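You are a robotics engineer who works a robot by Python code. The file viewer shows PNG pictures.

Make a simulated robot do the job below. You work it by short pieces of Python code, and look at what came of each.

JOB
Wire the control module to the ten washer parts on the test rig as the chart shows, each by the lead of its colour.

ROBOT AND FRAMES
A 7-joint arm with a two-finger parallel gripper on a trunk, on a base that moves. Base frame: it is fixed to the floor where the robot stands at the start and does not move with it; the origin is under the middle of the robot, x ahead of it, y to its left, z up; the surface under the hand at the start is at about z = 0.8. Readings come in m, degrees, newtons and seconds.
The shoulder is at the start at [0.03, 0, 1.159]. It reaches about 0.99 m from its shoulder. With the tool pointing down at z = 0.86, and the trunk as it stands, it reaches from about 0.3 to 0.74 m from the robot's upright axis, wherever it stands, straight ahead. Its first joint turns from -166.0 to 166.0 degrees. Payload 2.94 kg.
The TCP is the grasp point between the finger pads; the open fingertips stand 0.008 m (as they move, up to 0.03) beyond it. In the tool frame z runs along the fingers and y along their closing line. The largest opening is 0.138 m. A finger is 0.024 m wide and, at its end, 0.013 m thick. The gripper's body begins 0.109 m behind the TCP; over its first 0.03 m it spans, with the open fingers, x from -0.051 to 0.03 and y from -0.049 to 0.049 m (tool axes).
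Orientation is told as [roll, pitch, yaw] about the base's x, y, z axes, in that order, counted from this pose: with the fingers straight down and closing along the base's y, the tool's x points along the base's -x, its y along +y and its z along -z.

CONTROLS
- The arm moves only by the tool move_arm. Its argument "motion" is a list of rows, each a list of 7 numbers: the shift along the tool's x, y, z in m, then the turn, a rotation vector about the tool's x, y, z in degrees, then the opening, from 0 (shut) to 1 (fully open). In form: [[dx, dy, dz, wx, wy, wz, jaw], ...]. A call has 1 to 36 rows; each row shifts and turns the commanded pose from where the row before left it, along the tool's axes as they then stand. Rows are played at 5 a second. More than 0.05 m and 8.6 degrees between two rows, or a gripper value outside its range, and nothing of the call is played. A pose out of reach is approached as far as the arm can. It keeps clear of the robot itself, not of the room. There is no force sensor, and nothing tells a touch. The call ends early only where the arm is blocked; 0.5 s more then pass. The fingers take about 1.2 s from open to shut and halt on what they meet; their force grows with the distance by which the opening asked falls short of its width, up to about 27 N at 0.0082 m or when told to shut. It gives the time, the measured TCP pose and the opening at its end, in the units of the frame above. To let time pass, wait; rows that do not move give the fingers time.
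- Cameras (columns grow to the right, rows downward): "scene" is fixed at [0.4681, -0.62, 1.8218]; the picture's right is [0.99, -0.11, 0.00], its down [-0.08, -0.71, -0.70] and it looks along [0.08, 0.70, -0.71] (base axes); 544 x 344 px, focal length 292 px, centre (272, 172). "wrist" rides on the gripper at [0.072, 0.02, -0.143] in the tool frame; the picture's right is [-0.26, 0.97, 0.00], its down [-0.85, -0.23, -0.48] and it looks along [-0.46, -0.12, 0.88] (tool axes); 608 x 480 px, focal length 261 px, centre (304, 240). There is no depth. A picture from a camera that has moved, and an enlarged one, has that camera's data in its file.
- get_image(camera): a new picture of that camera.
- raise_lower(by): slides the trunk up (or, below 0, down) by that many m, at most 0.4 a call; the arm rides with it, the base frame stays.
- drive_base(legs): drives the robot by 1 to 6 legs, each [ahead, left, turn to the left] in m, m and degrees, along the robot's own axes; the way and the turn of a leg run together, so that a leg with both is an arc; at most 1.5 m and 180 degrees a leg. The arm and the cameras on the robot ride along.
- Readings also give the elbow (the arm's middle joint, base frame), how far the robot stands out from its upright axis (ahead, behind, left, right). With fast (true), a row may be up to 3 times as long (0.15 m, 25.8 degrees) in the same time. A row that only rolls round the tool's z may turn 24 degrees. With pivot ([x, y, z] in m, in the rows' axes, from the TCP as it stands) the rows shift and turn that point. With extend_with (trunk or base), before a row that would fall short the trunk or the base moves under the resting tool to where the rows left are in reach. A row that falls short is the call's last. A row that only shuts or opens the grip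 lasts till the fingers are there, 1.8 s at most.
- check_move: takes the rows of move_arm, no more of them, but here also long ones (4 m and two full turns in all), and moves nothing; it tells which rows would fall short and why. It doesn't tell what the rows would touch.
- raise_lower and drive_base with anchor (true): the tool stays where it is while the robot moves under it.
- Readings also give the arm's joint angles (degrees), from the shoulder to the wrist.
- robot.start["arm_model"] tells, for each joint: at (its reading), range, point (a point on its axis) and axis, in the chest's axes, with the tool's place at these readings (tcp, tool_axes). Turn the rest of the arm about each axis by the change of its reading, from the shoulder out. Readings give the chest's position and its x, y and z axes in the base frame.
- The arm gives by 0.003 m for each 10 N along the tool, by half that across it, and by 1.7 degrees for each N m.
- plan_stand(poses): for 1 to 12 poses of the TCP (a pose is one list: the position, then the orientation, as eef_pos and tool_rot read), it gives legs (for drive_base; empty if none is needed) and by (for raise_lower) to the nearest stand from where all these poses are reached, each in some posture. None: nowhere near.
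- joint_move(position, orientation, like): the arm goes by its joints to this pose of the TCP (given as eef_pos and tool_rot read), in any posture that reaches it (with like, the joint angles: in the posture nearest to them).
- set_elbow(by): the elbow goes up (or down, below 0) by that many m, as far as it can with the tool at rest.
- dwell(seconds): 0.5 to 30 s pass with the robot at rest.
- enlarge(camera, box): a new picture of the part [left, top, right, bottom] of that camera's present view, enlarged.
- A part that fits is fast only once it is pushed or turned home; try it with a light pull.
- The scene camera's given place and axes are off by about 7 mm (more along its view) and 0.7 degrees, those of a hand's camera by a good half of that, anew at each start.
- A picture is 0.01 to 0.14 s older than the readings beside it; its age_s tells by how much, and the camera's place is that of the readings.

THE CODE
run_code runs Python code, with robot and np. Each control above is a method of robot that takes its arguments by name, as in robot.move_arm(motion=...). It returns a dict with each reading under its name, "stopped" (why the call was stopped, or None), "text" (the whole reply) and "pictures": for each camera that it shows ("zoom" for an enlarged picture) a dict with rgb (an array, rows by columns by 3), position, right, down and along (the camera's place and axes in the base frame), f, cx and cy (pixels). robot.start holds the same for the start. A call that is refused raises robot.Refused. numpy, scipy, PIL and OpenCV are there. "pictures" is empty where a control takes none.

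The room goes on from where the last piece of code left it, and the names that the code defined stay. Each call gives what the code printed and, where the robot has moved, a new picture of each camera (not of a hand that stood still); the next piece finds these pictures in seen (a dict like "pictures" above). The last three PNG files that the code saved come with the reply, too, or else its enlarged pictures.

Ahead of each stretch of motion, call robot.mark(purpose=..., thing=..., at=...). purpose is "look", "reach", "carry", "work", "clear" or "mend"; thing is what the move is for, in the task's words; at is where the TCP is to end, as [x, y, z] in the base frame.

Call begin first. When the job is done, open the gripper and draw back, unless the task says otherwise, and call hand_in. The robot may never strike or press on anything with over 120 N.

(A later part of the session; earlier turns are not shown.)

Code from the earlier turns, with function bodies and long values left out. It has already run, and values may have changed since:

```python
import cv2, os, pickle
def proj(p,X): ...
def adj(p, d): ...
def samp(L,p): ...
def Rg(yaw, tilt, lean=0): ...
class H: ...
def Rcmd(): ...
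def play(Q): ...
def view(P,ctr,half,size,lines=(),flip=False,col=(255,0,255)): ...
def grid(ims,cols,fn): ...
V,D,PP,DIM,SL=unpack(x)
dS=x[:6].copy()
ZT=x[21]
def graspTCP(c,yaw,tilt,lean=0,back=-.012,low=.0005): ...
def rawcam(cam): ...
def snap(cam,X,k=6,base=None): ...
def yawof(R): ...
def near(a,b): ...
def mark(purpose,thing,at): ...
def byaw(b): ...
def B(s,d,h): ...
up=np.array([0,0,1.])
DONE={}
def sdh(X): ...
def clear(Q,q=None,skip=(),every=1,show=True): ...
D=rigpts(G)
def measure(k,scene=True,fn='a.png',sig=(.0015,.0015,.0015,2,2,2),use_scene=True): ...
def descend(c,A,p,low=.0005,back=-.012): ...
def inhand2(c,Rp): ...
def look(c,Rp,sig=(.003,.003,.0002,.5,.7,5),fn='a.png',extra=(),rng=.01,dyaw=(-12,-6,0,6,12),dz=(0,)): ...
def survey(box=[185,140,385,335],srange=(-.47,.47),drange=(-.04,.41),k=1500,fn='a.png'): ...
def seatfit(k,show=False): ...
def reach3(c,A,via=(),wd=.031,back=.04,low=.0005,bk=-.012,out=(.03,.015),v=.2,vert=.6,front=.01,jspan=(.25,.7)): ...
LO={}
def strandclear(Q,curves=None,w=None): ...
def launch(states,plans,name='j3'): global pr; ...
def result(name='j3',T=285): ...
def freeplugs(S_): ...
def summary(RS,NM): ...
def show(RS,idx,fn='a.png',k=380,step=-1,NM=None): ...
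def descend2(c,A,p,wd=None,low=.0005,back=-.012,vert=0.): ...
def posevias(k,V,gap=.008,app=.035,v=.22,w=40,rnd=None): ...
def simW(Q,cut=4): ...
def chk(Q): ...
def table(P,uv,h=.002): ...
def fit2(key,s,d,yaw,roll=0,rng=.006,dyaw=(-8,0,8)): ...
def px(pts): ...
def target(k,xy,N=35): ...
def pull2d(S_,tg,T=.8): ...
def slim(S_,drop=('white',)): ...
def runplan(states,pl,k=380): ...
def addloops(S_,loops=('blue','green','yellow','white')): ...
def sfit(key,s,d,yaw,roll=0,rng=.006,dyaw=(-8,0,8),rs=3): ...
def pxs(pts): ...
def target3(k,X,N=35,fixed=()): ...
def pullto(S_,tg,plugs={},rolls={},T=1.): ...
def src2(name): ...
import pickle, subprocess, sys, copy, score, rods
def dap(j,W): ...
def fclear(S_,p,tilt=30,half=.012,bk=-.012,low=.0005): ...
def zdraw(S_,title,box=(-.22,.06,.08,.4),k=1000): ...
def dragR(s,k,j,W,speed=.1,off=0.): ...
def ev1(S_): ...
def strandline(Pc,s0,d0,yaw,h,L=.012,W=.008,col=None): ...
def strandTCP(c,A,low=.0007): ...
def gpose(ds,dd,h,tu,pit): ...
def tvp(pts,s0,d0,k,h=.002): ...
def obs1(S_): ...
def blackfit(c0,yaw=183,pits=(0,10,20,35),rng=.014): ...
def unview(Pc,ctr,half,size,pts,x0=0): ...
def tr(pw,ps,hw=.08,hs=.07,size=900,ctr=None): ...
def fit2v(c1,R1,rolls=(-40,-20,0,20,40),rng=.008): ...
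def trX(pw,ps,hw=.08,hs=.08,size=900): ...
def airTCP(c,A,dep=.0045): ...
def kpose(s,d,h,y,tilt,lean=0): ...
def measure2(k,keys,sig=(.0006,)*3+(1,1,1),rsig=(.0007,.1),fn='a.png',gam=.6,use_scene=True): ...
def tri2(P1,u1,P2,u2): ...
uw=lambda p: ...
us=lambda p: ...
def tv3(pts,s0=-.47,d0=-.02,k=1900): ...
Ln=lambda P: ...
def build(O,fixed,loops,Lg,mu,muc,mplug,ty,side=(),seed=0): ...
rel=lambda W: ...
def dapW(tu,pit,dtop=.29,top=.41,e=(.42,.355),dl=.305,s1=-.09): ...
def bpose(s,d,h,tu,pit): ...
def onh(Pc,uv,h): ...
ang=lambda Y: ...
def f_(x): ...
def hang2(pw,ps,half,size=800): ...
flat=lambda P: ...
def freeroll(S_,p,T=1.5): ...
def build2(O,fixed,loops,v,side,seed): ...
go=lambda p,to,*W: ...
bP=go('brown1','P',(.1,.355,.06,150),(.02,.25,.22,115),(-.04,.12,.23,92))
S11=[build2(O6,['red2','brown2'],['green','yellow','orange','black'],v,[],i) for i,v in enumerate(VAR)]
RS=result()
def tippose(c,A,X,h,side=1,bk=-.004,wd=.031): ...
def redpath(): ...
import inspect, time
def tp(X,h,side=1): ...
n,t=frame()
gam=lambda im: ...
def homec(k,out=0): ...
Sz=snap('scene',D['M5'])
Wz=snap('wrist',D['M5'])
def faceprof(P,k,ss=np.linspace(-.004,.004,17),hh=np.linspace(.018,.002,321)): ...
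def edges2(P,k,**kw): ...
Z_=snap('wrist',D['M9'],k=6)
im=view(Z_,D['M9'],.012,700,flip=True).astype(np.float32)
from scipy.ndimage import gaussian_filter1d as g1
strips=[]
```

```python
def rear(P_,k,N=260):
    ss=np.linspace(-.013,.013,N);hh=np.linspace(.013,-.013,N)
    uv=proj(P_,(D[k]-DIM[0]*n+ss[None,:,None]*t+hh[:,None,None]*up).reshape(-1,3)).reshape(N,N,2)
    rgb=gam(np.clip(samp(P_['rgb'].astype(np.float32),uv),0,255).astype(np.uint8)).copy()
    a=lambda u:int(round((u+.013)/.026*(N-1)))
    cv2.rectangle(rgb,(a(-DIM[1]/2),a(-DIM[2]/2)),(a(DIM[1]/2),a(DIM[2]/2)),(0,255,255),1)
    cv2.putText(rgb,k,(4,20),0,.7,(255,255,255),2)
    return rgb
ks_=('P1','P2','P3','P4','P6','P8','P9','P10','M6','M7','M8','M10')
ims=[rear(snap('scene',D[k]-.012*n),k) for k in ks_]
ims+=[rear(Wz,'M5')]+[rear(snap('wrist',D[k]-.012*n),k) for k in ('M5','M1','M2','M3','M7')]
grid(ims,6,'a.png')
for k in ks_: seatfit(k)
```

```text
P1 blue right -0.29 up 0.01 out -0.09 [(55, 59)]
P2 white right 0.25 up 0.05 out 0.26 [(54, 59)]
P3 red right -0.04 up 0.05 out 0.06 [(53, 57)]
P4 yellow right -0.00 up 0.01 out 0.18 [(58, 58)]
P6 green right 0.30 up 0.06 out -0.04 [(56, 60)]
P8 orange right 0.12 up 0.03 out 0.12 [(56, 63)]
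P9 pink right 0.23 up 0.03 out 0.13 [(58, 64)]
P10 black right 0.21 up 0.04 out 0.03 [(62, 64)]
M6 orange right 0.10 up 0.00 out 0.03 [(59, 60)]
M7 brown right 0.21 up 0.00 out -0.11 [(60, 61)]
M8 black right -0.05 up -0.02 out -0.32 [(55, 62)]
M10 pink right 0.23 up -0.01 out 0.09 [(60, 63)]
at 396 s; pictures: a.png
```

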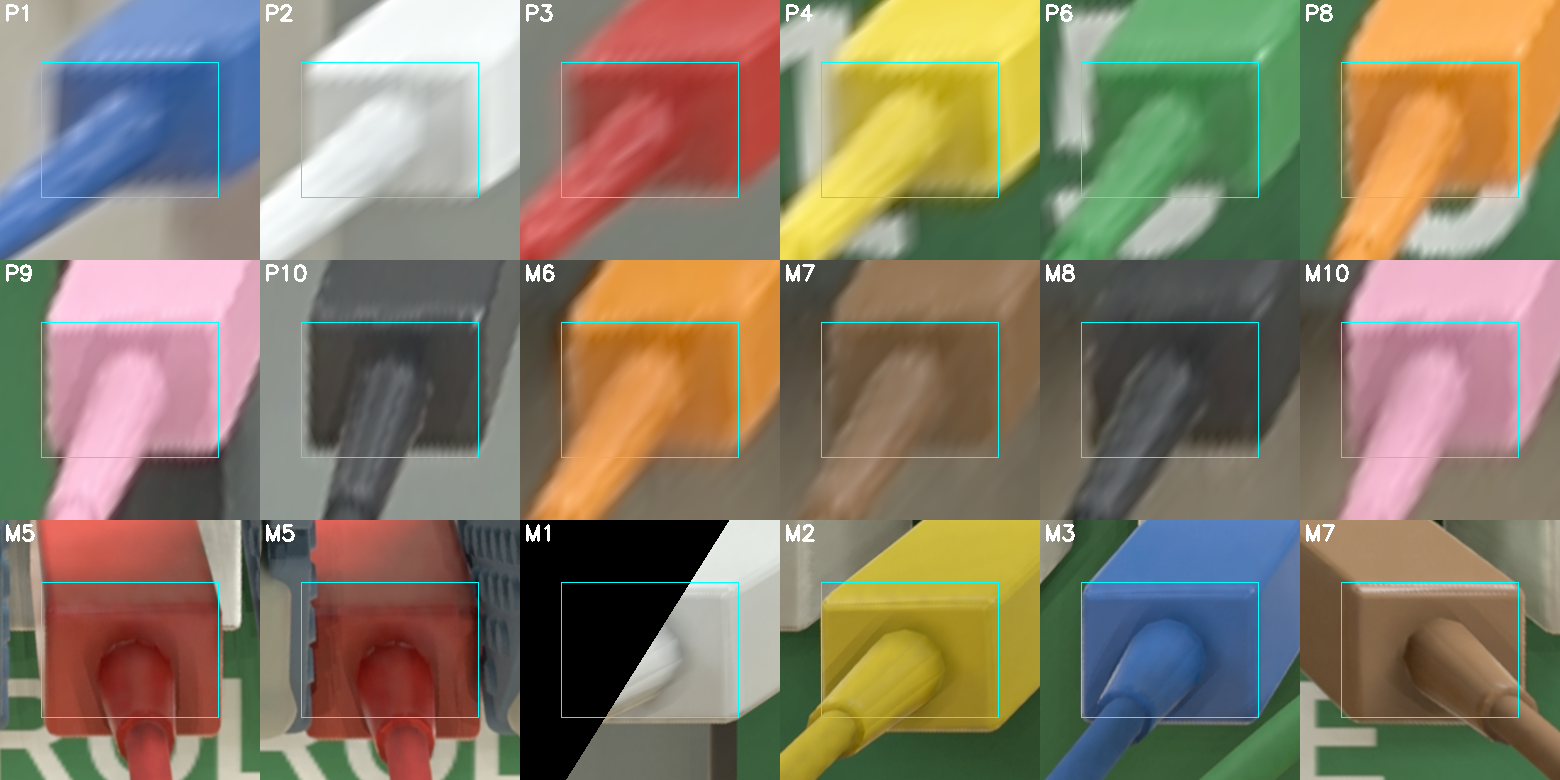

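```python
def chk5(k='M5'):
    o=[]
    for cam in ('wrist','scene'):
        P_=snap(cam,D[k]-.008*n);a_,b_,el,v=edges2(P_,k);o.append((a_-b_,np.tan(np.radians(el)),P_,a_))
    ref=(6.73,7.58)
    out=((o[1][0]-ref[1])-(o[0][0]-ref[0]))/(o[1][1]-o[0][1]);dn=o[0][0]-ref[0]-out*o[0][1]
    print(k,'diffs %.2f %.2f -> out %.2f down %.2f; socket edge in wrist %.2f'%(o[0][0],o[1][0],out,dn,o[0][3]))
    return o[0][2],o[1][2]
chk5()
pz=H.p.copy();offz=H.tool[0]-H.p;tz=H.tool[0].copy()
mark('work','light pull on the red lead plug',pz-.0022*n)
play([(pz-.0012*n,H.a,0),(pz-.0022*n,H.a,0)])
Wq,Sq=chk5()
e,ea=measure('M5',sig=(.0005,.0005,.0005,.8,.8,.8),use_scene=False,fn='b.png');print('hand moved %.1f'%((H.tool[0]-tz)@n*1e3))
grid([rear(Wq,'M5',400),gam(view(Sq,D['M5']-.004*n+.005*up,.017,400))],2,'a.png')
```

```text
M5 diffs 7.45 8.95 -> out 0.55 down 0.39; socket edge in wrist 12.30
t 396.1 pos [0.6666 0.1804 0.928 ] ang [21.2 33.2  0.1] off mm [ 3.3 -1.   3.6] deg [-0.16 -0.26  0.  ] open 0.0179 q [-22.4, 29.8, -10.9, 94.8, 22.2, 23.9, -24.3] chest 1.0291 
M5 diffs 7.45 9.15 -> out 0.72 down 0.28; socket edge in wrist 14.85
wrist reg [-0.1  -1.18 -0.61  0.02 -0.    0.  ] {'M9': 24}
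scene reg [0.01 0.01 0.01] {'P5': 14}
nose: right 0.33 up 0.95 gap -7.06 mm; yaw,pitch,roll [-0.1 -0.4 -0.2] [(19, 73)] hand [-2.4 -0.2 29.7] moved [ 0.  -0.2 -0. ] [-0.2 33.   0.2] off [ 3.4 -1.2  2.6]
hand moved -0.2
at 396 s; pictures: scene, wrist, b.png, a.png
```

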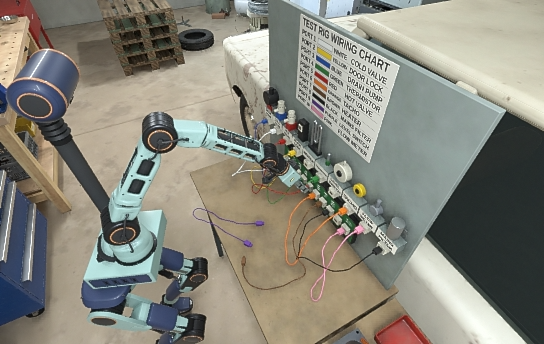

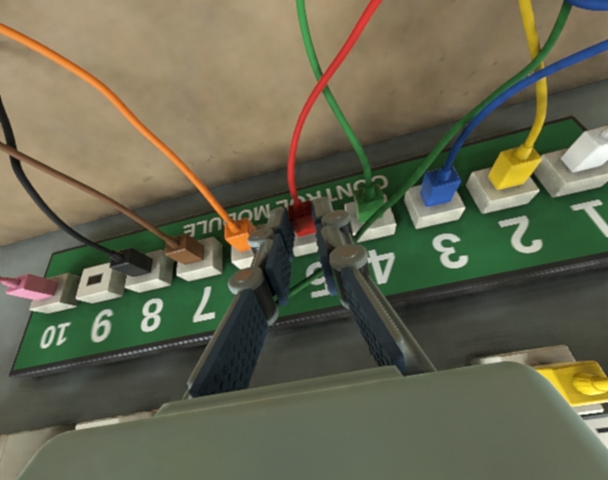

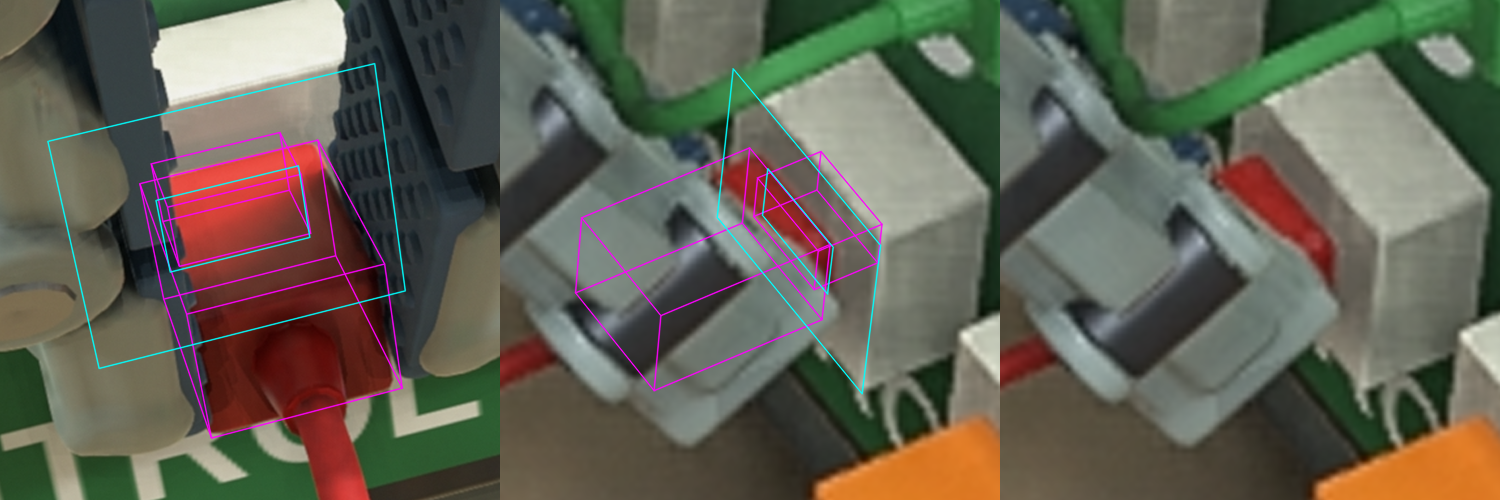

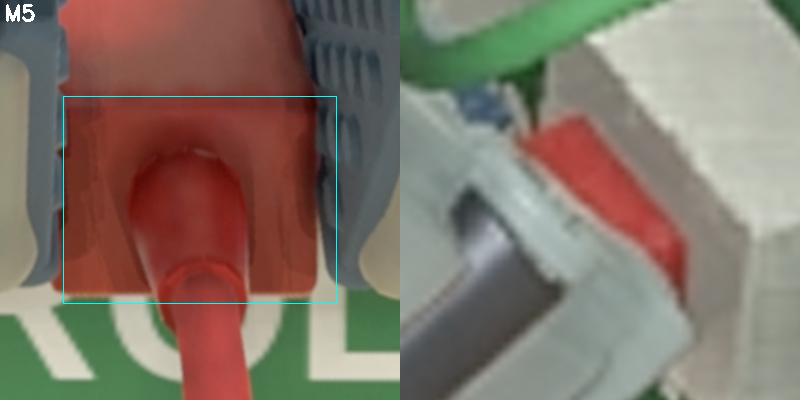

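```python
print(DONE)
survey()
sfit('purple1',.044,.316,32);sfit('purple2',-.0195,.234,63);sfit('brown1',.1085,.3606,149,roll=-90)
print(LO.keys(),{k:np.array(v).shape for k,v in LO.items()})
```

```text
{'M4': 'green', 'P6': 'green', 'M3': 'blue', 'M1': 'white', 'M2': 'yellow', 'P4': 'yellow', 'M10': 'pink', 'P1': 'blue', 'P9': 'pink', 'P2': 'white', 'M6': 'orange', 'P8': 'orange', 'P10': 'black', 'P3': 'red', 'M8': 'black', 'M7': 'brown', 'M5': 'red'}
purple1 [0.0441 0.316  0.0067] [31.7  0.1  1.1] [(89, 100)]
purple2 [-0.0195  0.2339  0.0067] [63.  -0.8  1.6] [(94, 99)]
brown1 [0.1086 0.3607 0.0089] [148.6  -1.4 -91.8] [(75, 83)]
dict_keys(['yellow', 'blue', 'green', 'white', 'pink', 'orange', 'black', 'brown', 'red']) {'yellow': (150, 3), 'blue': (150, 3), 'green': (150, 3), 'white': (150, 3), 'pink': (100, 3), 'orange': (31, 3), 'black': (17, 3), 'brown': (19, 3), 'red': (19, 3)}
at 396 s; pictures: a.png
```

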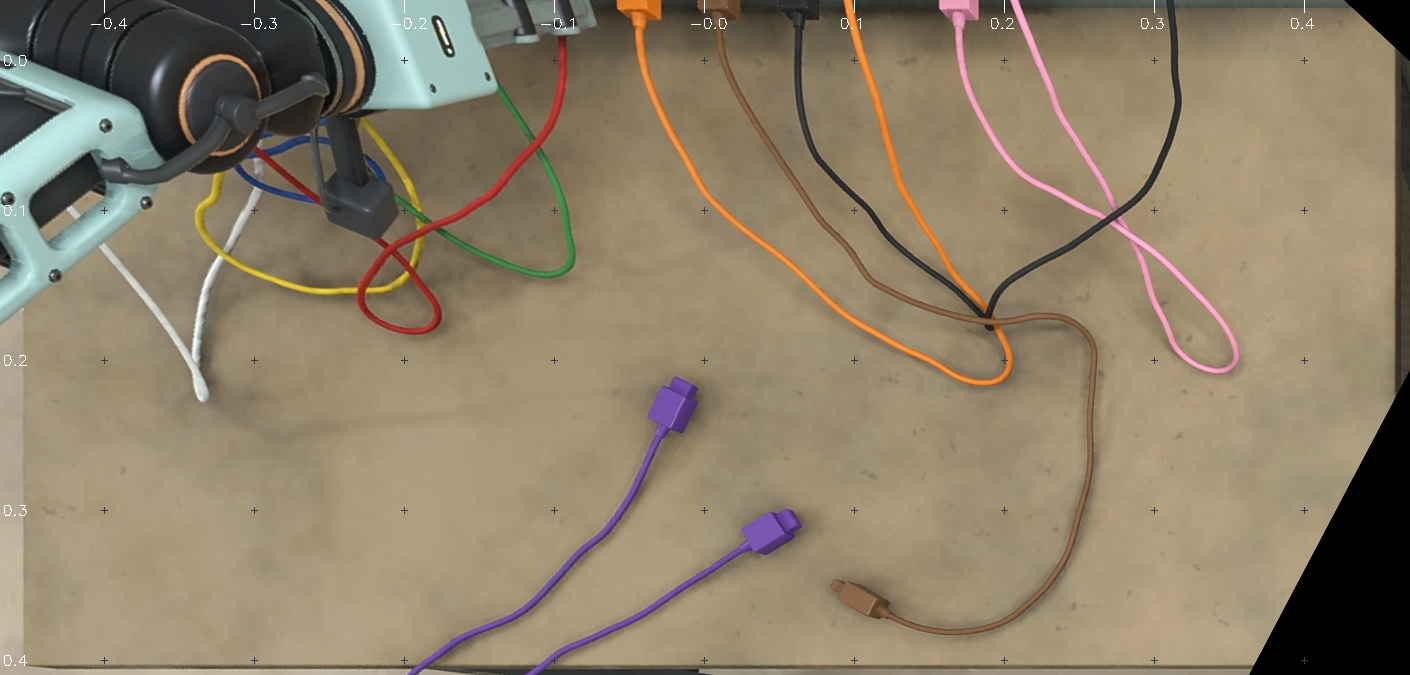

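```python
for i in range(2):
    for j in range(4): print(i,j,[(round(float(o[0]),2),round(float(o[1]),2) if np.isscalar(o[1]) else o[1]) for o in RS[i][j]])
show(RS,[0,1],fn='a.png')
show(RS,[1],fn='b.png',step=1)
show(RS,[0],fn='c.png',step=0)
```

```text
0 0 [(0.24, 1.71), (0.0, 0.07), (0.6, 0.06), (0.0, 0.07)]
0 1 [(0.24, 0.1), (0.0, 0.06), (0.6, 0.06), (0.0, 0.07)]
0 2 [(0.24, 0.08), (0.0, 0.06), (0.6, 0.08), (0.0, 0.08)]
0 3 [(0.24, 0.12), (0.0, 0.12), (0.6, 0.06), (0.0, 0.07)]
1 0 [(0.6, 0.05), (0.0, 0.07), (0.24, 0.08), (2.0, 0.07)]
1 1 [(0.6, 0.05), (0.0, 0.08), (0.24, 0.07), (0.0, 0.07)]
1 2 [(0.6, 0.08), (0.0, 0.08), (0.24, 0.08), (2.0, 0.08)]
1 3 [(0.6, 0.05), (0.0, 0.07), (0.24, 0.08), (2.0, 0.07)]
at 396 s; pictures: a.png, b.png, c.png
```

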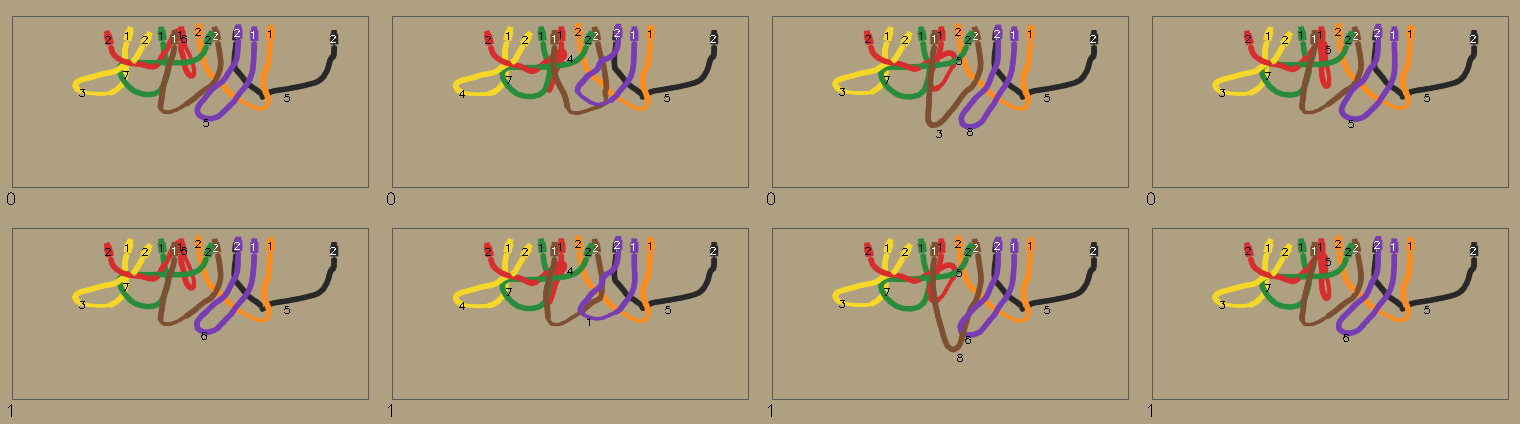

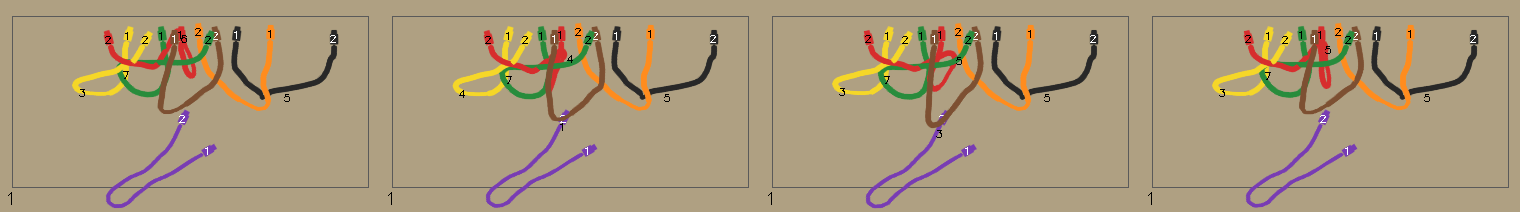

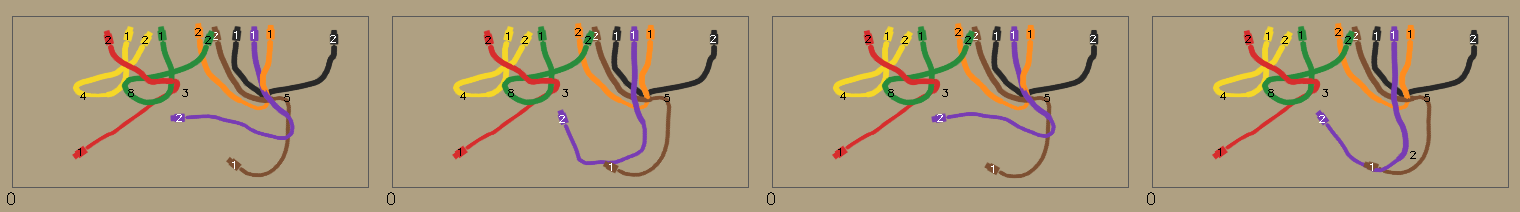

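```python
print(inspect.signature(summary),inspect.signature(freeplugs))
pA_=('purple1','M',[(.05,.31,.05,32,0,0),(.13,.2,.13,65,0,0),(.168,.1,.115,90,0,0)])
pB_=('purple2','M',[(-.015,.228,.05,63,0,0),(.11,.17,.14,78,0,0),(.168,.1,.118,90,0,0)])
pC_=('purple2','P',[(-.015,.228,.05,63,0,0),(.07,.18,.2,78,0,0),(.126,.11,.228,90,0,0)])
pD_=('purple1','P',[(.05,.31,.05,32,0,0),(.1,.22,.2,65,0,0),(.126,.11,.228,90,0,0)])
plans=[[pA_],[pB_],[pC_],[pD_]]
launch(S11,plans)
RS2=result()
for i in range(4):
    for j in range(4):
        print(i,j,round(float(RS2[i][j][0][0]),2),round(float(RS2[i][j][0][1]),2))
show(RS2,[0,1,2,3],fn='a.png')
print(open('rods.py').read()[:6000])
```

```text
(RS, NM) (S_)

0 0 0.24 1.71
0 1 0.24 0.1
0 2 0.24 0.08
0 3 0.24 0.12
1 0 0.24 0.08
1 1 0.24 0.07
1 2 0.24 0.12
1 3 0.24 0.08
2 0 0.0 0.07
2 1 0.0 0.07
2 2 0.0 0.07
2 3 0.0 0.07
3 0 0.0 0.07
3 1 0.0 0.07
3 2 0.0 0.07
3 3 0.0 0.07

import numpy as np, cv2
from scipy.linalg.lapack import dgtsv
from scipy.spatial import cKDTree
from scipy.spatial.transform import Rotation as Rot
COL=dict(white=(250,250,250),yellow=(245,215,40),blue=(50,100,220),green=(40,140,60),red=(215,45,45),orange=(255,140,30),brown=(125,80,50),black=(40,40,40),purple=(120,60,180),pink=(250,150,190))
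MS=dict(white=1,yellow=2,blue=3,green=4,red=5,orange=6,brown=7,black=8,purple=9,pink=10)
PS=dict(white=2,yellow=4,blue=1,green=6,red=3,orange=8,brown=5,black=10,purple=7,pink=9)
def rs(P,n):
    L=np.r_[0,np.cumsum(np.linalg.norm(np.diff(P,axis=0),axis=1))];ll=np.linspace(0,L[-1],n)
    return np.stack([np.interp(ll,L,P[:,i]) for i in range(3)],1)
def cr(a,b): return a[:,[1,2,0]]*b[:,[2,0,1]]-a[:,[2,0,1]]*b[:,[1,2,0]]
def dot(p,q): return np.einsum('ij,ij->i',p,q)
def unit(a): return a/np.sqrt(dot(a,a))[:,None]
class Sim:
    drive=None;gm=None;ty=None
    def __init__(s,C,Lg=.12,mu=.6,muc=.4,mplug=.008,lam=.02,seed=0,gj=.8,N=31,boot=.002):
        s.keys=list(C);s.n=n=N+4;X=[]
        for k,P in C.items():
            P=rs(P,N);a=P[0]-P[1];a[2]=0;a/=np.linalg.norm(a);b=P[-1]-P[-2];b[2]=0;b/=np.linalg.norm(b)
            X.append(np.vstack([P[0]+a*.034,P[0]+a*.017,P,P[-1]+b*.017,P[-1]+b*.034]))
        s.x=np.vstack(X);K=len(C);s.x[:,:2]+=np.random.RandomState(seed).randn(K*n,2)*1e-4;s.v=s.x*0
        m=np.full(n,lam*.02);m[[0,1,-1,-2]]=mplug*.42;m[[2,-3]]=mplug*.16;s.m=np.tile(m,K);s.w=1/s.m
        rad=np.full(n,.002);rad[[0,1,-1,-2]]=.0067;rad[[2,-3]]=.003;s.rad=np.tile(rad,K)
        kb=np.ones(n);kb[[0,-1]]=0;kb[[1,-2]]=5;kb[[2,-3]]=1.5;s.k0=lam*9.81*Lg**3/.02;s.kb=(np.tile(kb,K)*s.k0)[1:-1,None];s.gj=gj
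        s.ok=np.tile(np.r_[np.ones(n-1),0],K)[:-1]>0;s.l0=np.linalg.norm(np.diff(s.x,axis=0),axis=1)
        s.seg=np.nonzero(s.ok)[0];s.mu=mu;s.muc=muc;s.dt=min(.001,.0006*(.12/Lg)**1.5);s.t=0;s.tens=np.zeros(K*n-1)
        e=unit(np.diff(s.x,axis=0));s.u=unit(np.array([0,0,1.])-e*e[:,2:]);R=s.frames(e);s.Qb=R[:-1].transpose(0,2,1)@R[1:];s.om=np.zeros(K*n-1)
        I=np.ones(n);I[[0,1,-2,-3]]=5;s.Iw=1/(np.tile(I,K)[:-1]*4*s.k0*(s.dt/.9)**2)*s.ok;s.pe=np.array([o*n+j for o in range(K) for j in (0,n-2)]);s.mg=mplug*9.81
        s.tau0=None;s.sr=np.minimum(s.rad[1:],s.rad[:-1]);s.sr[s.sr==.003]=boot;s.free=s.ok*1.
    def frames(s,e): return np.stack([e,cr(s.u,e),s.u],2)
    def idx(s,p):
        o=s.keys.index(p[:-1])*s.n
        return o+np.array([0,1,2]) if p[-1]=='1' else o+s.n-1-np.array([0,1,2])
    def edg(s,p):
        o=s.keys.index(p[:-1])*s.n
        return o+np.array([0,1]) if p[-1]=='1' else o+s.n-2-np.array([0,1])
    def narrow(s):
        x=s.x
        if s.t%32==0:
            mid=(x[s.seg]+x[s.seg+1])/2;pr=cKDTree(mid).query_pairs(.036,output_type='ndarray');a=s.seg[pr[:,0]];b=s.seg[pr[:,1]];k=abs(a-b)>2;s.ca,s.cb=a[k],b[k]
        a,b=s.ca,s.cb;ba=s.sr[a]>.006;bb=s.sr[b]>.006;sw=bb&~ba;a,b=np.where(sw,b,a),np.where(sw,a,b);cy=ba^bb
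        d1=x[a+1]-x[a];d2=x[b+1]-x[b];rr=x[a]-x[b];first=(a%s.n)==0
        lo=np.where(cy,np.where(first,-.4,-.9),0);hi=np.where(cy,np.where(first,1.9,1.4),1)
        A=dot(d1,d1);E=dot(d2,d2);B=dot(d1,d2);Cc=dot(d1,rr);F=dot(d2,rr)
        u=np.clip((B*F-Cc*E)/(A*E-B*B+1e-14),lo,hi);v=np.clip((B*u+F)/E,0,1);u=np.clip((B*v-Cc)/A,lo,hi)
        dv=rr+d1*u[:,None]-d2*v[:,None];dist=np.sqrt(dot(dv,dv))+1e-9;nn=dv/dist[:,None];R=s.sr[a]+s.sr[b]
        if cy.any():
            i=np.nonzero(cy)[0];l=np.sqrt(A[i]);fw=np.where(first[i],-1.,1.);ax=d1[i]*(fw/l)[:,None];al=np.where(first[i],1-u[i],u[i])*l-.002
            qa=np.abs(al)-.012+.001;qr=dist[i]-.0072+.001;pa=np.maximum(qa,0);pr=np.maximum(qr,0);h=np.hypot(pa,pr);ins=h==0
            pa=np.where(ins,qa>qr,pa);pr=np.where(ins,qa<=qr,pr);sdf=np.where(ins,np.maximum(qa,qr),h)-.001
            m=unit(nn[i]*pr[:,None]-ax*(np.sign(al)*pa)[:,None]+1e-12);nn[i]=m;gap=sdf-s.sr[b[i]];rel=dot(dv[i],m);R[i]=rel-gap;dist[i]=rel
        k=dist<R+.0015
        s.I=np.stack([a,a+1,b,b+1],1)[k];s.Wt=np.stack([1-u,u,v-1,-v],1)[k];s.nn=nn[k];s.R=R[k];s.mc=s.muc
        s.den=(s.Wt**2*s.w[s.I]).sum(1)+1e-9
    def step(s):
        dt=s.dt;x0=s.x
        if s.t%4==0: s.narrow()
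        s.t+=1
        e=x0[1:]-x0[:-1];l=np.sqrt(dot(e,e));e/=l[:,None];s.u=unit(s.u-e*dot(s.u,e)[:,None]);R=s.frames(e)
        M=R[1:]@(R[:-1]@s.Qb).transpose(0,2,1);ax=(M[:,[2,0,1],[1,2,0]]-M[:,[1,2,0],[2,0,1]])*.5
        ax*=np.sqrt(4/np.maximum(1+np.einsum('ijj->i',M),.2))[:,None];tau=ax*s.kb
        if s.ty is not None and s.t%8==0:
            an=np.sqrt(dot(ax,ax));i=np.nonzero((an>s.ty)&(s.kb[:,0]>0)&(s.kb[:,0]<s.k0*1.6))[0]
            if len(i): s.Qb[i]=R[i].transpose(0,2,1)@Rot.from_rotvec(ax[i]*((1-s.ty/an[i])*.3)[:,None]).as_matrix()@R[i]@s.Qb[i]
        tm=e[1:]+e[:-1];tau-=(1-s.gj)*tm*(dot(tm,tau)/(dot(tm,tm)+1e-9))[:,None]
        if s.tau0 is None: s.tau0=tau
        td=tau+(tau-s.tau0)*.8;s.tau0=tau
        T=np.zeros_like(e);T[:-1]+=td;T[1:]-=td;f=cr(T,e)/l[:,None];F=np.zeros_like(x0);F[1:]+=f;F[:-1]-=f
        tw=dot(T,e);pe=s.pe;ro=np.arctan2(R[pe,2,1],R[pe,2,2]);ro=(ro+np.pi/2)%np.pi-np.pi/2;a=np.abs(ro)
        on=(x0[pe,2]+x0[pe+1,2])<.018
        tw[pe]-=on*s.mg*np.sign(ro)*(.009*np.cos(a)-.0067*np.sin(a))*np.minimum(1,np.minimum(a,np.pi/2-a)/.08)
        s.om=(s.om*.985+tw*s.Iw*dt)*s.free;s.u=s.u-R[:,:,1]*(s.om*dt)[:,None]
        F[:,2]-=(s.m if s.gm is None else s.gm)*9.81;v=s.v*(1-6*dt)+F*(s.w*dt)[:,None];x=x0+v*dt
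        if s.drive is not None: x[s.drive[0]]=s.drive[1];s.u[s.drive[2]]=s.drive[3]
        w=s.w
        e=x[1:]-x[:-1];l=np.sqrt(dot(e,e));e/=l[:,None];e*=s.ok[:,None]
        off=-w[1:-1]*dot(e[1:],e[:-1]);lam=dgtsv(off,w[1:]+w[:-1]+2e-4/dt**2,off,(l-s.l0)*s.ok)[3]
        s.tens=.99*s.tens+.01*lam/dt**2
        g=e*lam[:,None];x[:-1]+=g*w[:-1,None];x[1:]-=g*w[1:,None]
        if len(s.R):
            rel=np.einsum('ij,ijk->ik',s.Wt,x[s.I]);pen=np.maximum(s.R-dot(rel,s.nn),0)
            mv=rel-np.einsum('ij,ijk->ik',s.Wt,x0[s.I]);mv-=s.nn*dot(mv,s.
at 396 s; pictures: a.png
```

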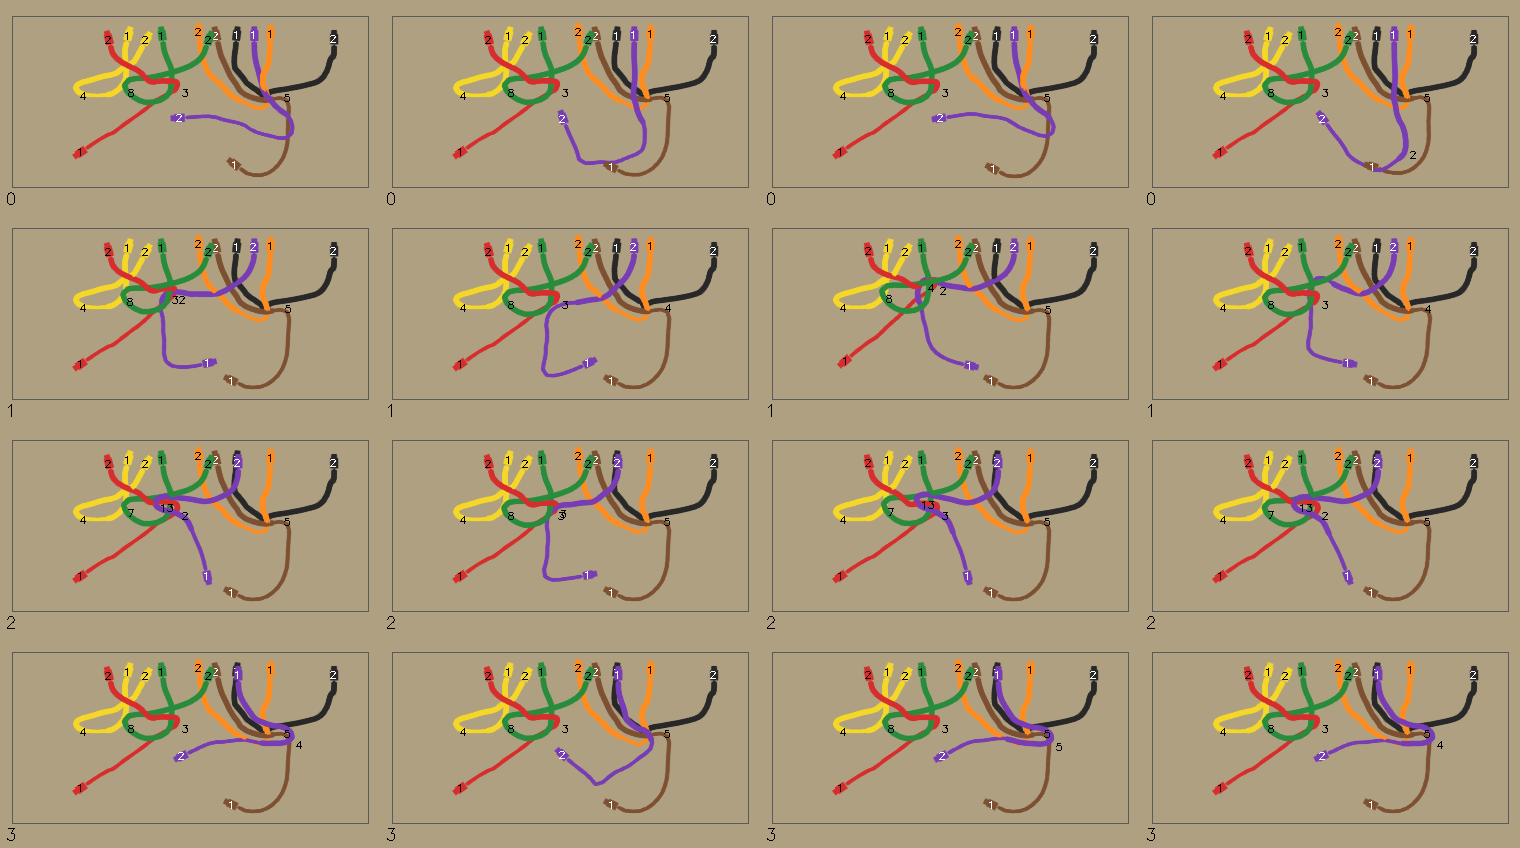

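```python
def mkk(d):
    S=rods.Sim.__new__(rods.Sim);S.__dict__.update(copy.deepcopy(d));return S
def pinf(d,p):
    S=mkk(d);e=rods.unit(np.diff(S.x,axis=0));R=S.frames(e);i=S.edg(p)[0];ro=np.degrees(np.arctan2(R[i,2,1],R[i,2,2]));ix=S.idx(p);a=S.x[ix[0]]-S.x[ix[1]]
    return p,S.x[ix[:2]].mean(0).round(3),round(float(np.degrees(np.arctan2(a[1],a[0])))),round(float((ro+90)%180-90))
for i,o in enumerate(('purple2','purple1','purple1','purple2')):
    for j in range(4): print(i,j,pinf(RS2[i][j][0][2],o),pinf(RS2[i][j][0][2],'brown1'))
pB2=('purple2','M',[(-.012,.228,.05,63,0,0),(.12,.2,.14,75,0,0),(.168,.11,.12,90,0,0)])
plans=[[pB2,('act','purple1','P'),bP],[pB2,bP,('act','purple1','P')]]
launch(S11,plans)
RS3=result()
for i in range(2):
    for j in range(4): print(i,j,[(round(float(o[0]),2),round(float(o[1]),2)) for o in RS3[i][j]],pinf(RS3[i][j][0][2],'purple1'))
show(RS3,[0,1],fn='a.png');show(RS3,[0,1],fn='b.png',step=1);show(RS3,[0],fn='c.png',step=0)
```

```text
0 0 ('purple2', array([-0.035, -0.229,  0.007]), -177, 0) ('brown1', array([ 0.112, -0.348,  0.007]), 143, 0)
0 1 ('purple2', array([-0.021, -0.225,  0.007]), 110, 0) ('brown1', array([ 0.104, -0.357,  0.007]), 154, 0)
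0 2 ('purple2', array([-0.032, -0.231,  0.007]), -172, -1) ('brown1', array([ 0.108, -0.361,  0.007]), 152, 0)
0 3 ('purple2', array([-0.023, -0.226,  0.007]), 126, 0) ('brown1', array([ 0.105, -0.356,  0.007]), 164, -1)
1 0 ('purple1', array([ 0.052, -0.315,  0.007]), 13, 0) ('brown1', array([ 0.104, -0.36 ,  0.007]), 155, 0)
1 1 ('purple1', array([ 0.053, -0.314,  0.007]), 25, 0) ('brown1', array([ 0.104, -0.36 ,  0.007]), 155, 0)
1 2 ('purple1', array([ 0.057, -0.324,  0.007]), -13, 0) ('brown1', array([ 0.104, -0.36 ,  0.007]), 154, 0)
1 3 ('purple1', array([ 0.053, -0.318,  0.007]), -9, 0) ('brown1', array([ 0.104, -0.36 ,  0.007]), 155, 0)
2 0 ('purple1', array([ 0.046, -0.325,  0.007]), -78, -1) ('brown1', array([ 0.104, -0.36 ,  0.007]), 155, 0)
2 1 ('purple1', array([ 0.053, -0.315,  0.007]), 11, -1) ('brown1', array([ 0.104, -0.36 ,  0.007]), 155, 0)
2 2 ('purple1', array([ 0.047, -0.325,  0.007]), -77, -1) ('brown1', array([ 0.104, -0.36 ,  0.007]), 154, 0)
2 3 ('purple1', array([ 0.048, -0.325,  0.007]), -69, -1) ('brown1', array([ 0.104, -0.36 ,  0.007]), 155, 0)
3 0 ('purple2', array([-0.027, -0.237,  0.007]), -155, -1) ('brown1', array([ 0.104, -0.36 ,  0.007]), 155, 0)
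3 1 ('purple2', array([-0.024, -0.228,  0.007]), 137, 0) ('brown1', array([ 0.104, -0.36 ,  0.007]), 155, 0)
3 2 ('purple2', array([-0.027, -0.238,  0.007]), -152, -1) ('brown1', array([ 0.104, -0.36 ,  0.007]), 154, 0)
3 3 ('purple2', array([-0.026, -0.237,  0.007]), -155, -1) ('brown1', array([ 0.104, -0.36 ,  0.007]), 155, 0)

0 0 [(0.24, 0.07), (0.0, 0.06), (0.0, 0.07)] ('purple1', array([ 0.052, -0.32 ,  0.007]), -24, 0)
0 1 [(0.24, 0.07), (0.0, 0.06), (0.0, 0.07)] ('purple1', array([ 0.052, -0.313,  0.007]), 27, 0)
0 2 [(0.24, 0.08), (0.0, 0.06), (0.0, 0.07)] ('purple1', array([ 0.061, -0.327,  0.007]), -13, 0)
0 3 [(0.24, 0.08), (0.0, 0.07), (0.0, 0.07)] ('purple1', array([ 0.053, -0.318,  0.007]), -10, 0)
1 0 [(0.24, 0.07), (0.0, 0.07), (0.0, 0.12)] ('purple1', array([ 0.052, -0.32 ,  0.007]), -24, 0)
1 1 [(0.24, 0.07), (0.0, 0.07), (0.0, 0.07)] ('purple1', array([ 0.052, -0.313,  0.007]), 27, 0)
1 2 [(0.24, 0.08), (0.0, 0.07), (0.0, 0.07)] ('purple1', array([ 0.061, -0.327,  0.007]), -13, 0)
1 3 [(0.24, 0.08), (0.0, 0.07), (0.0, 0.09)] ('purple1', array([ 0.053, -0.318,  0.007]), -10, 0)
at 396 s; pictures: a.png, b.png, c.png
```

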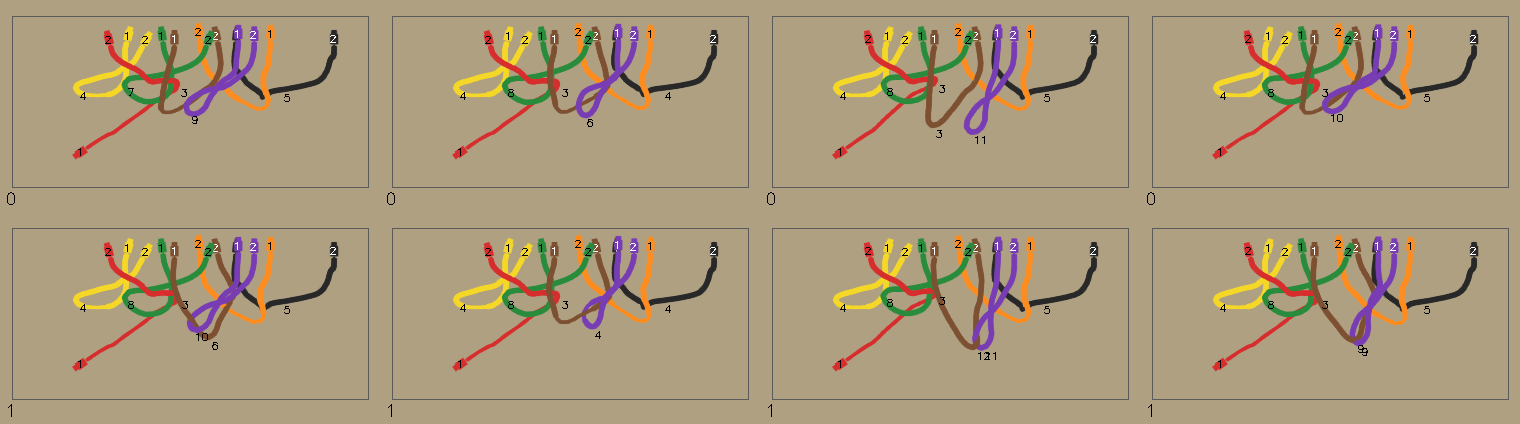

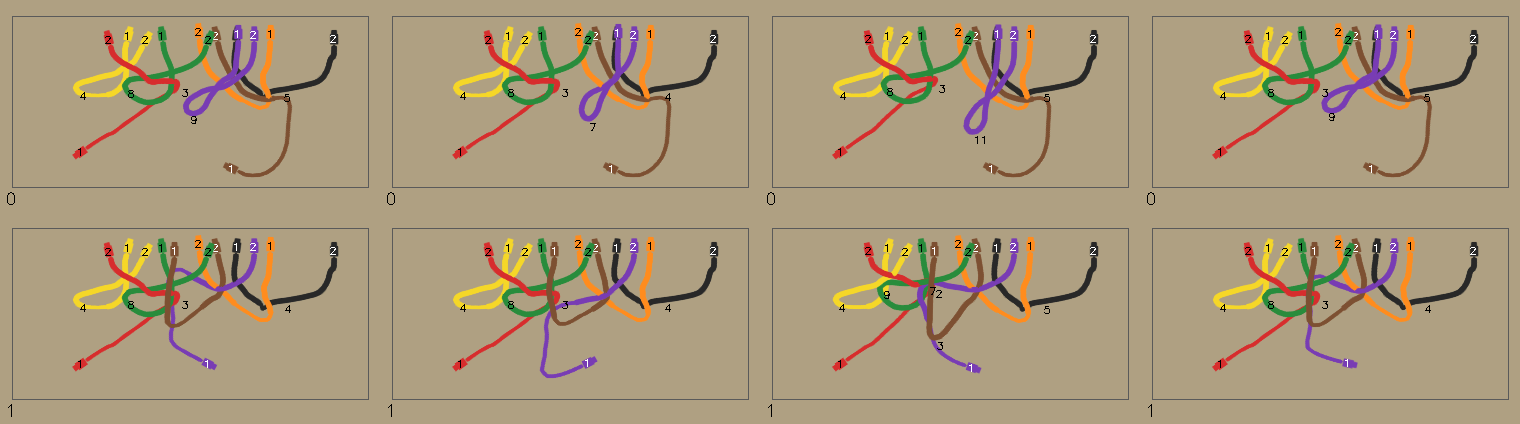

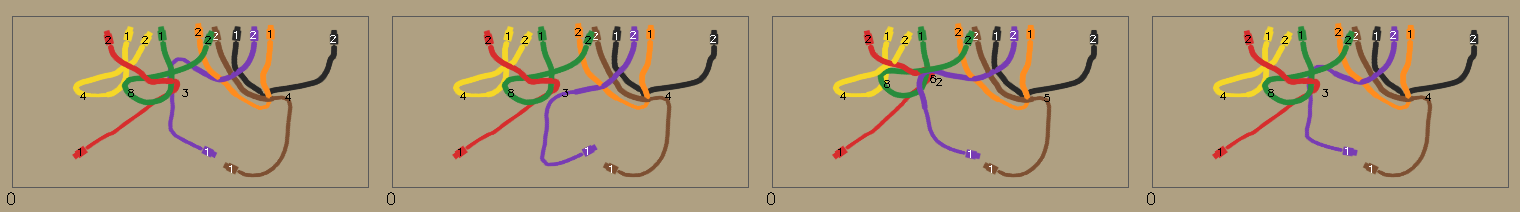

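```python
Sfull=adj(rawcam('scene'),dS)
# red loop, from the survey picture, with guessed heights
def unsurvey(s,d,h):
    X=B(s,d,0);o=Sfull['position'];return o+(X-o)*((ZT+h-o[2])/(X[2]-o[2]))
red_=[D['M5']-.035*n]+[unsurvey(*u) for u in ((-.098,.035,.098),(-.14,.09,.088),(-.2,.12,.08),(-.228,.155,.065),(-.19,.18,.05),(-.18,.16,.05),(-.215,.12,.08),(-.3,.06,.14))]+[D['P3']-.05*n]
print(sdh(np.array(red_)).round(3))
print(LO['red'][:3],LO['green'][:2])
```

```text
[[-0.024  0.035  0.104]
 [-0.027  0.081  0.098]
 [-0.073  0.126  0.088]
 [-0.134  0.151  0.08 ]
 [-0.173  0.178  0.065]
 [-0.149  0.196  0.05 ]
 [-0.14   0.177  0.05 ]
 [-0.148  0.151  0.08 ]
 [-0.171  0.122  0.14 ]
 [-0.21   0.06   0.224]]
[[-0.1971 -0.2645  0.002 ]
 [-0.1813 -0.2508  0.002 ]
 [-0.1603 -0.2355  0.002 ]] [[-0.072  -0.031   0.1045]
 [-0.0717 -0.0351  0.104 ]]
at 396 s; pictures: none, as the robot has not moved
```

```python
LO['red']=rods.rs(sdh(np.array(red_))*[1,-1,1],60)
c,Rp=PP['purple2'];A=np.array([near(yawof(Rp),0),30,0.])
sv_=(H.p.copy(),H.a.copy(),H.jaw)
H.p=H.p+.002*n;H.jaw=.027/.138
Av=np.array([byaw(80),32,0.])
Q,g=reach3(c,A,via=[(airTCP(B(-.015,.19,.15),Av),Av)],low=-.0003)
clear(Q,skip=('M5',));print(strandclear(Q),len(Q))
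for q in Q: print(sdh((q[0]+Rg(*q[1])@np.array([0,0,.03]))[None]).round(3),q[1].round(0),round(q[2]*138))
H.p,H.a,H.jaw=sv_
mark('clear','red lead plug in port 5',H.p-.03*Rcmd()[:,2])
play([(H.p+.002*n,H.a,0.),(H.p+.002*n,H.a,.027/.138),(H.p+.002*n,H.a,.027/.138)])
mark('reach','purple lead plug',g)
play(Q)
c,Rp,f=look(c,Rp,extra=[seatfit('M5')],rng=.005,dyaw=(-4,0,4))
```

```text
clear: finger:2(plugM5,0) body:35(bootP6,0) table:143(cam,9) cam:126(bootP4,0) flange:106(bootP6,0) wrist:120(parts,0) forearm:138(parts,0) | n 10 q_end [-24.   9.  -2. 137. -62.  15.  86.   0.] maxerr 0.0 q7 -18.0 86.0
{'yellow': '62(body,0)', 'blue': '60(finger,0)', 'green': '1(finger,0)', 'white': '155(finger,0)', 'pink': '207(finger,0)', 'orange': '24(finger,0)', 'black': '109(finger,0)', 'brown': '66(finger,0)', 'red': '12(finger,0)'} 10
[[-0.026  0.023  0.106]] [21. 33.  0.] 27
[[-0.026  0.044  0.122]] [21. 33.  0.] 27
[[-0.023  0.081  0.131]] [19. 33.  0.] 27
[[-0.02   0.12   0.136]] [16. 33.  0.] 28
[[-0.018  0.159  0.14 ]] [13. 32.  0.] 29
[[-0.018  0.197  0.131]] [ 8. 32.  0.] 30
[[-0.022  0.228  0.107]] [ 1. 31.  0.] 31
[[-0.027  0.251  0.077]] [-5. 30.  0.] 31
[[-0.026  0.246  0.052]] [-6. 30.  0.] 31
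[[-0.025  0.242  0.045]] [-6. 30.  0.] 31
t 397.0 pos [0.6684 0.1812 0.928 ] ang [21.2 33.2  0.1] off mm [ 3.1 -0.3  2.5] deg [-0.2  -0.38 -0.25] open 0.0267 q [-22.3, 30.0, -10.8, 94.5, 22.2, 24.0, -24.3] chest 1.0291 
t 399.4 pos [0.4589 0.1058 0.8724] ang [-5.7 30.   0. ] off mm [1.7 1.6 1. ] deg [-0.03 -0.3  -0.05] open 0.0313 q [-53.8, 11.1, -33.7, 136.4, -46.9, 10.4, 72.6] chest 1.0292 
M5 red right 0.82 up 0.09 out 0.75 [(47, 60)]
plug moved [-0.3 -0.5  0. ] h 6.7 [-5.4 -1.4  1.1] [(49, 76)]
at 399 s; pictures: scene, wrist, a.png
```

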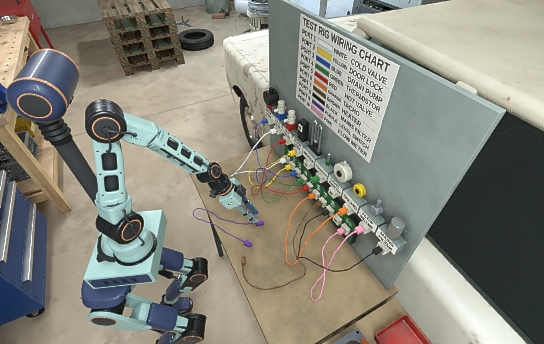

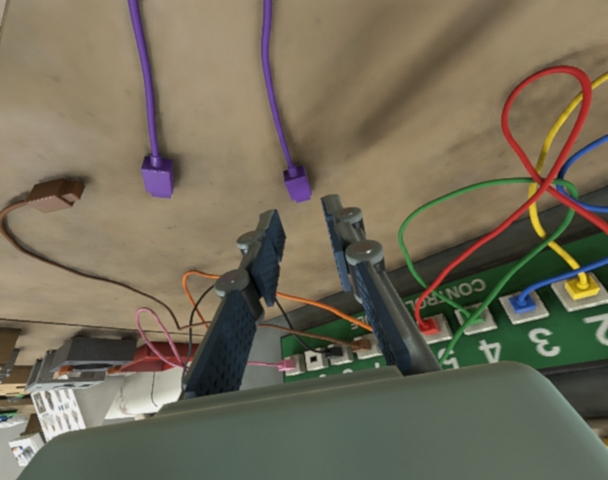

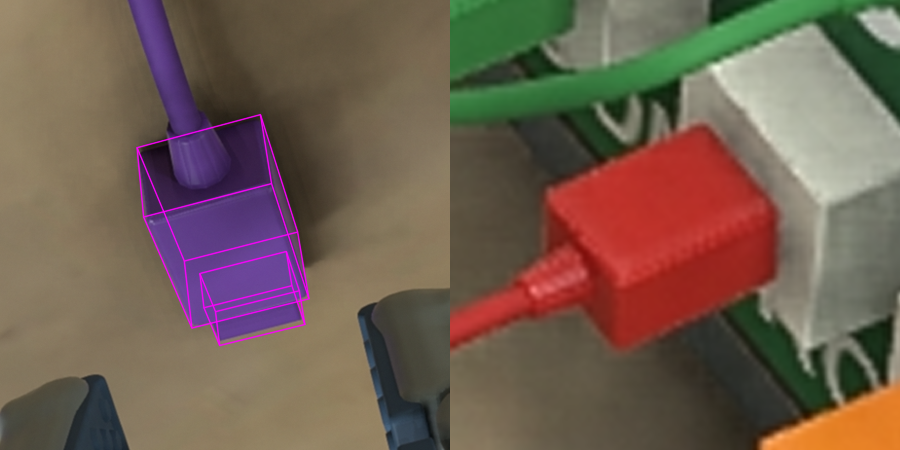

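```python
A=np.array([near(yawof(Rp),0),30,0.])
mark('reach','purple lead plug',graspTCP(c,*A,low=-.0003)-H.preoff)
descend(c,A,H.lp,low=-.0003)
inhand2(c,Rp)
Q,p1=posevias('M9',[(-.012,.228,.05,63,0),(.12,.2,.14,75,0),(.168,.11,.12,90,0)],v=.18)
clear(Q,skip=('M9',));print(strandclear(Q),len(Q))
grid([H.hview],1,'a.png')
```

```text
t 401.6 pos [0.4651 0.1041 0.8314] ang [-5.4 30.   0. ] off mm [ 2.3 -0.1  2.7] deg [-0.03 -0.3  -0.36] open 0.0183 q [-59.8, 21.3, -42.2, 136.7, -51.1, 0.0, 80.1] chest 1.0291 
in hand [-1.4  0.1 29.8] prior [-1.8  0.4 29.9] yaw,tilt,lean [-0.3 29.4 -1.1] [(27, 74)]
clear: finger:16(plugM8,13) body:29(bootP8,13) table:110(cam,0) cam:117(bootP8,13) flange:98(bootP8,13) wrist:111(parts,13) forearm:126(parts,13) | n 14 q_end [  5.  37.  -0.  79.  19.  38. -38.   0.] maxerr 0.0 q7 -44.0 98.0
{'yellow': '151(finger,0)', 'blue': '127(finger,0)', 'green': '45(finger,1)', 'white': '195(body,0)', 'pink': '27(finger,13)', 'orange': '2(finger,11)', 'black': '24(finger,13)', 'brown': '56(finger,10)', 'red': '96(finger,1)'} 14
at 402 s; pictures: scene, wrist, a.png
```

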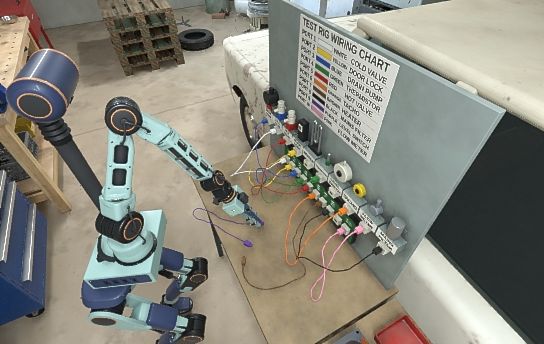

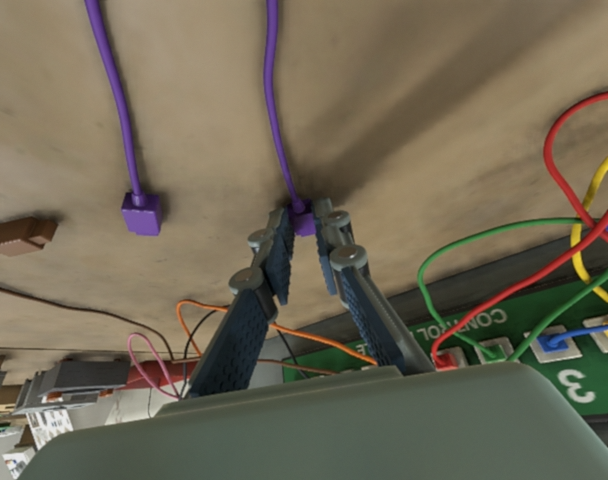

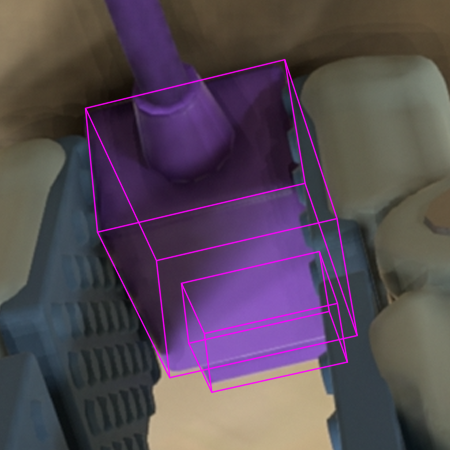

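```python
H.hR=Rg(-.3,29.7,-.3).T;H.hc=np.array([-.0015,.0001,.0299])
for V_ in ([(-.012,.228,.05,63,0),(.105,.2,.14,75,0),(.152,.11,.122,88,0)],[(-.012,.228,.05,63,0),(.1,.2,.14,75,0),(.145,.1,.122,88,0)]):
    Q,p1=posevias('M9',V_,v=.17)
    clear(Q,skip=('M9',));print(strandclear(Q),len(Q))
print(chk(Q))
print(LO['orange'][-12:].round(3))
```

```text
clear: finger:16(plugM8,13) body:28(bootP8,13) table:110(cam,0) cam:117(bootP8,13) flange:98(bootP8,13) wrist:112(bootP8,13) forearm:128(parts,13) | n 14 q_end [  5.  37.   0.  79.  20.  38. -39.   0.] maxerr 0.0 q7 -42.0 96.0
{'yellow': '151(finger,0)', 'blue': '128(finger,0)', 'green': '46(finger,1)', 'white': '196(body,0)', 'pink': '27(finger,12)', 'orange': '2(finger,11)', 'black': '25(finger,13)', 'brown': '50(finger,9)', 'red': '96(finger,1)'} 14
clear: finger:16(plugM8,13) body:28(bootP8,13) table:110(cam,0) cam:117(bootP8,13) flange:98(bootP8,13) wrist:112(bootP8,13) forearm:128(parts,13) | n 14 q_end [  5.  37.   0.  79.  20.  38. -39.   0.] maxerr 0.0 q7 -42.0 96.0
{'yellow': '151(finger,0)', 'blue': '128(finger,0)', 'green': '46(finger,1)', 'white': '196(body,0)', 'pink': '27(finger,12)', 'orange': '2(finger,11)', 'black': '25(finger,13)', 'brown': '45(finger,9)', 'red': '96(finger,1)'} 14
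every row is in reach
[[ 0.128 -0.182  0.021]
 [ 0.112 -0.172  0.028]
 [ 0.099 -0.16   0.036]
 [ 0.088 -0.147  0.045]
 [ 0.075 -0.134  0.054]
 [ 0.061 -0.123  0.062]
 [ 0.049 -0.111  0.071]
 [ 0.041 -0.095  0.079]
 [ 0.035 -0.078  0.088]
 [ 0.03  -0.061  0.095]
 [ 0.026 -0.042  0.101]
 [ 0.024 -0.023  0.104]]
at 402 s; pictures: scene, wrist
```

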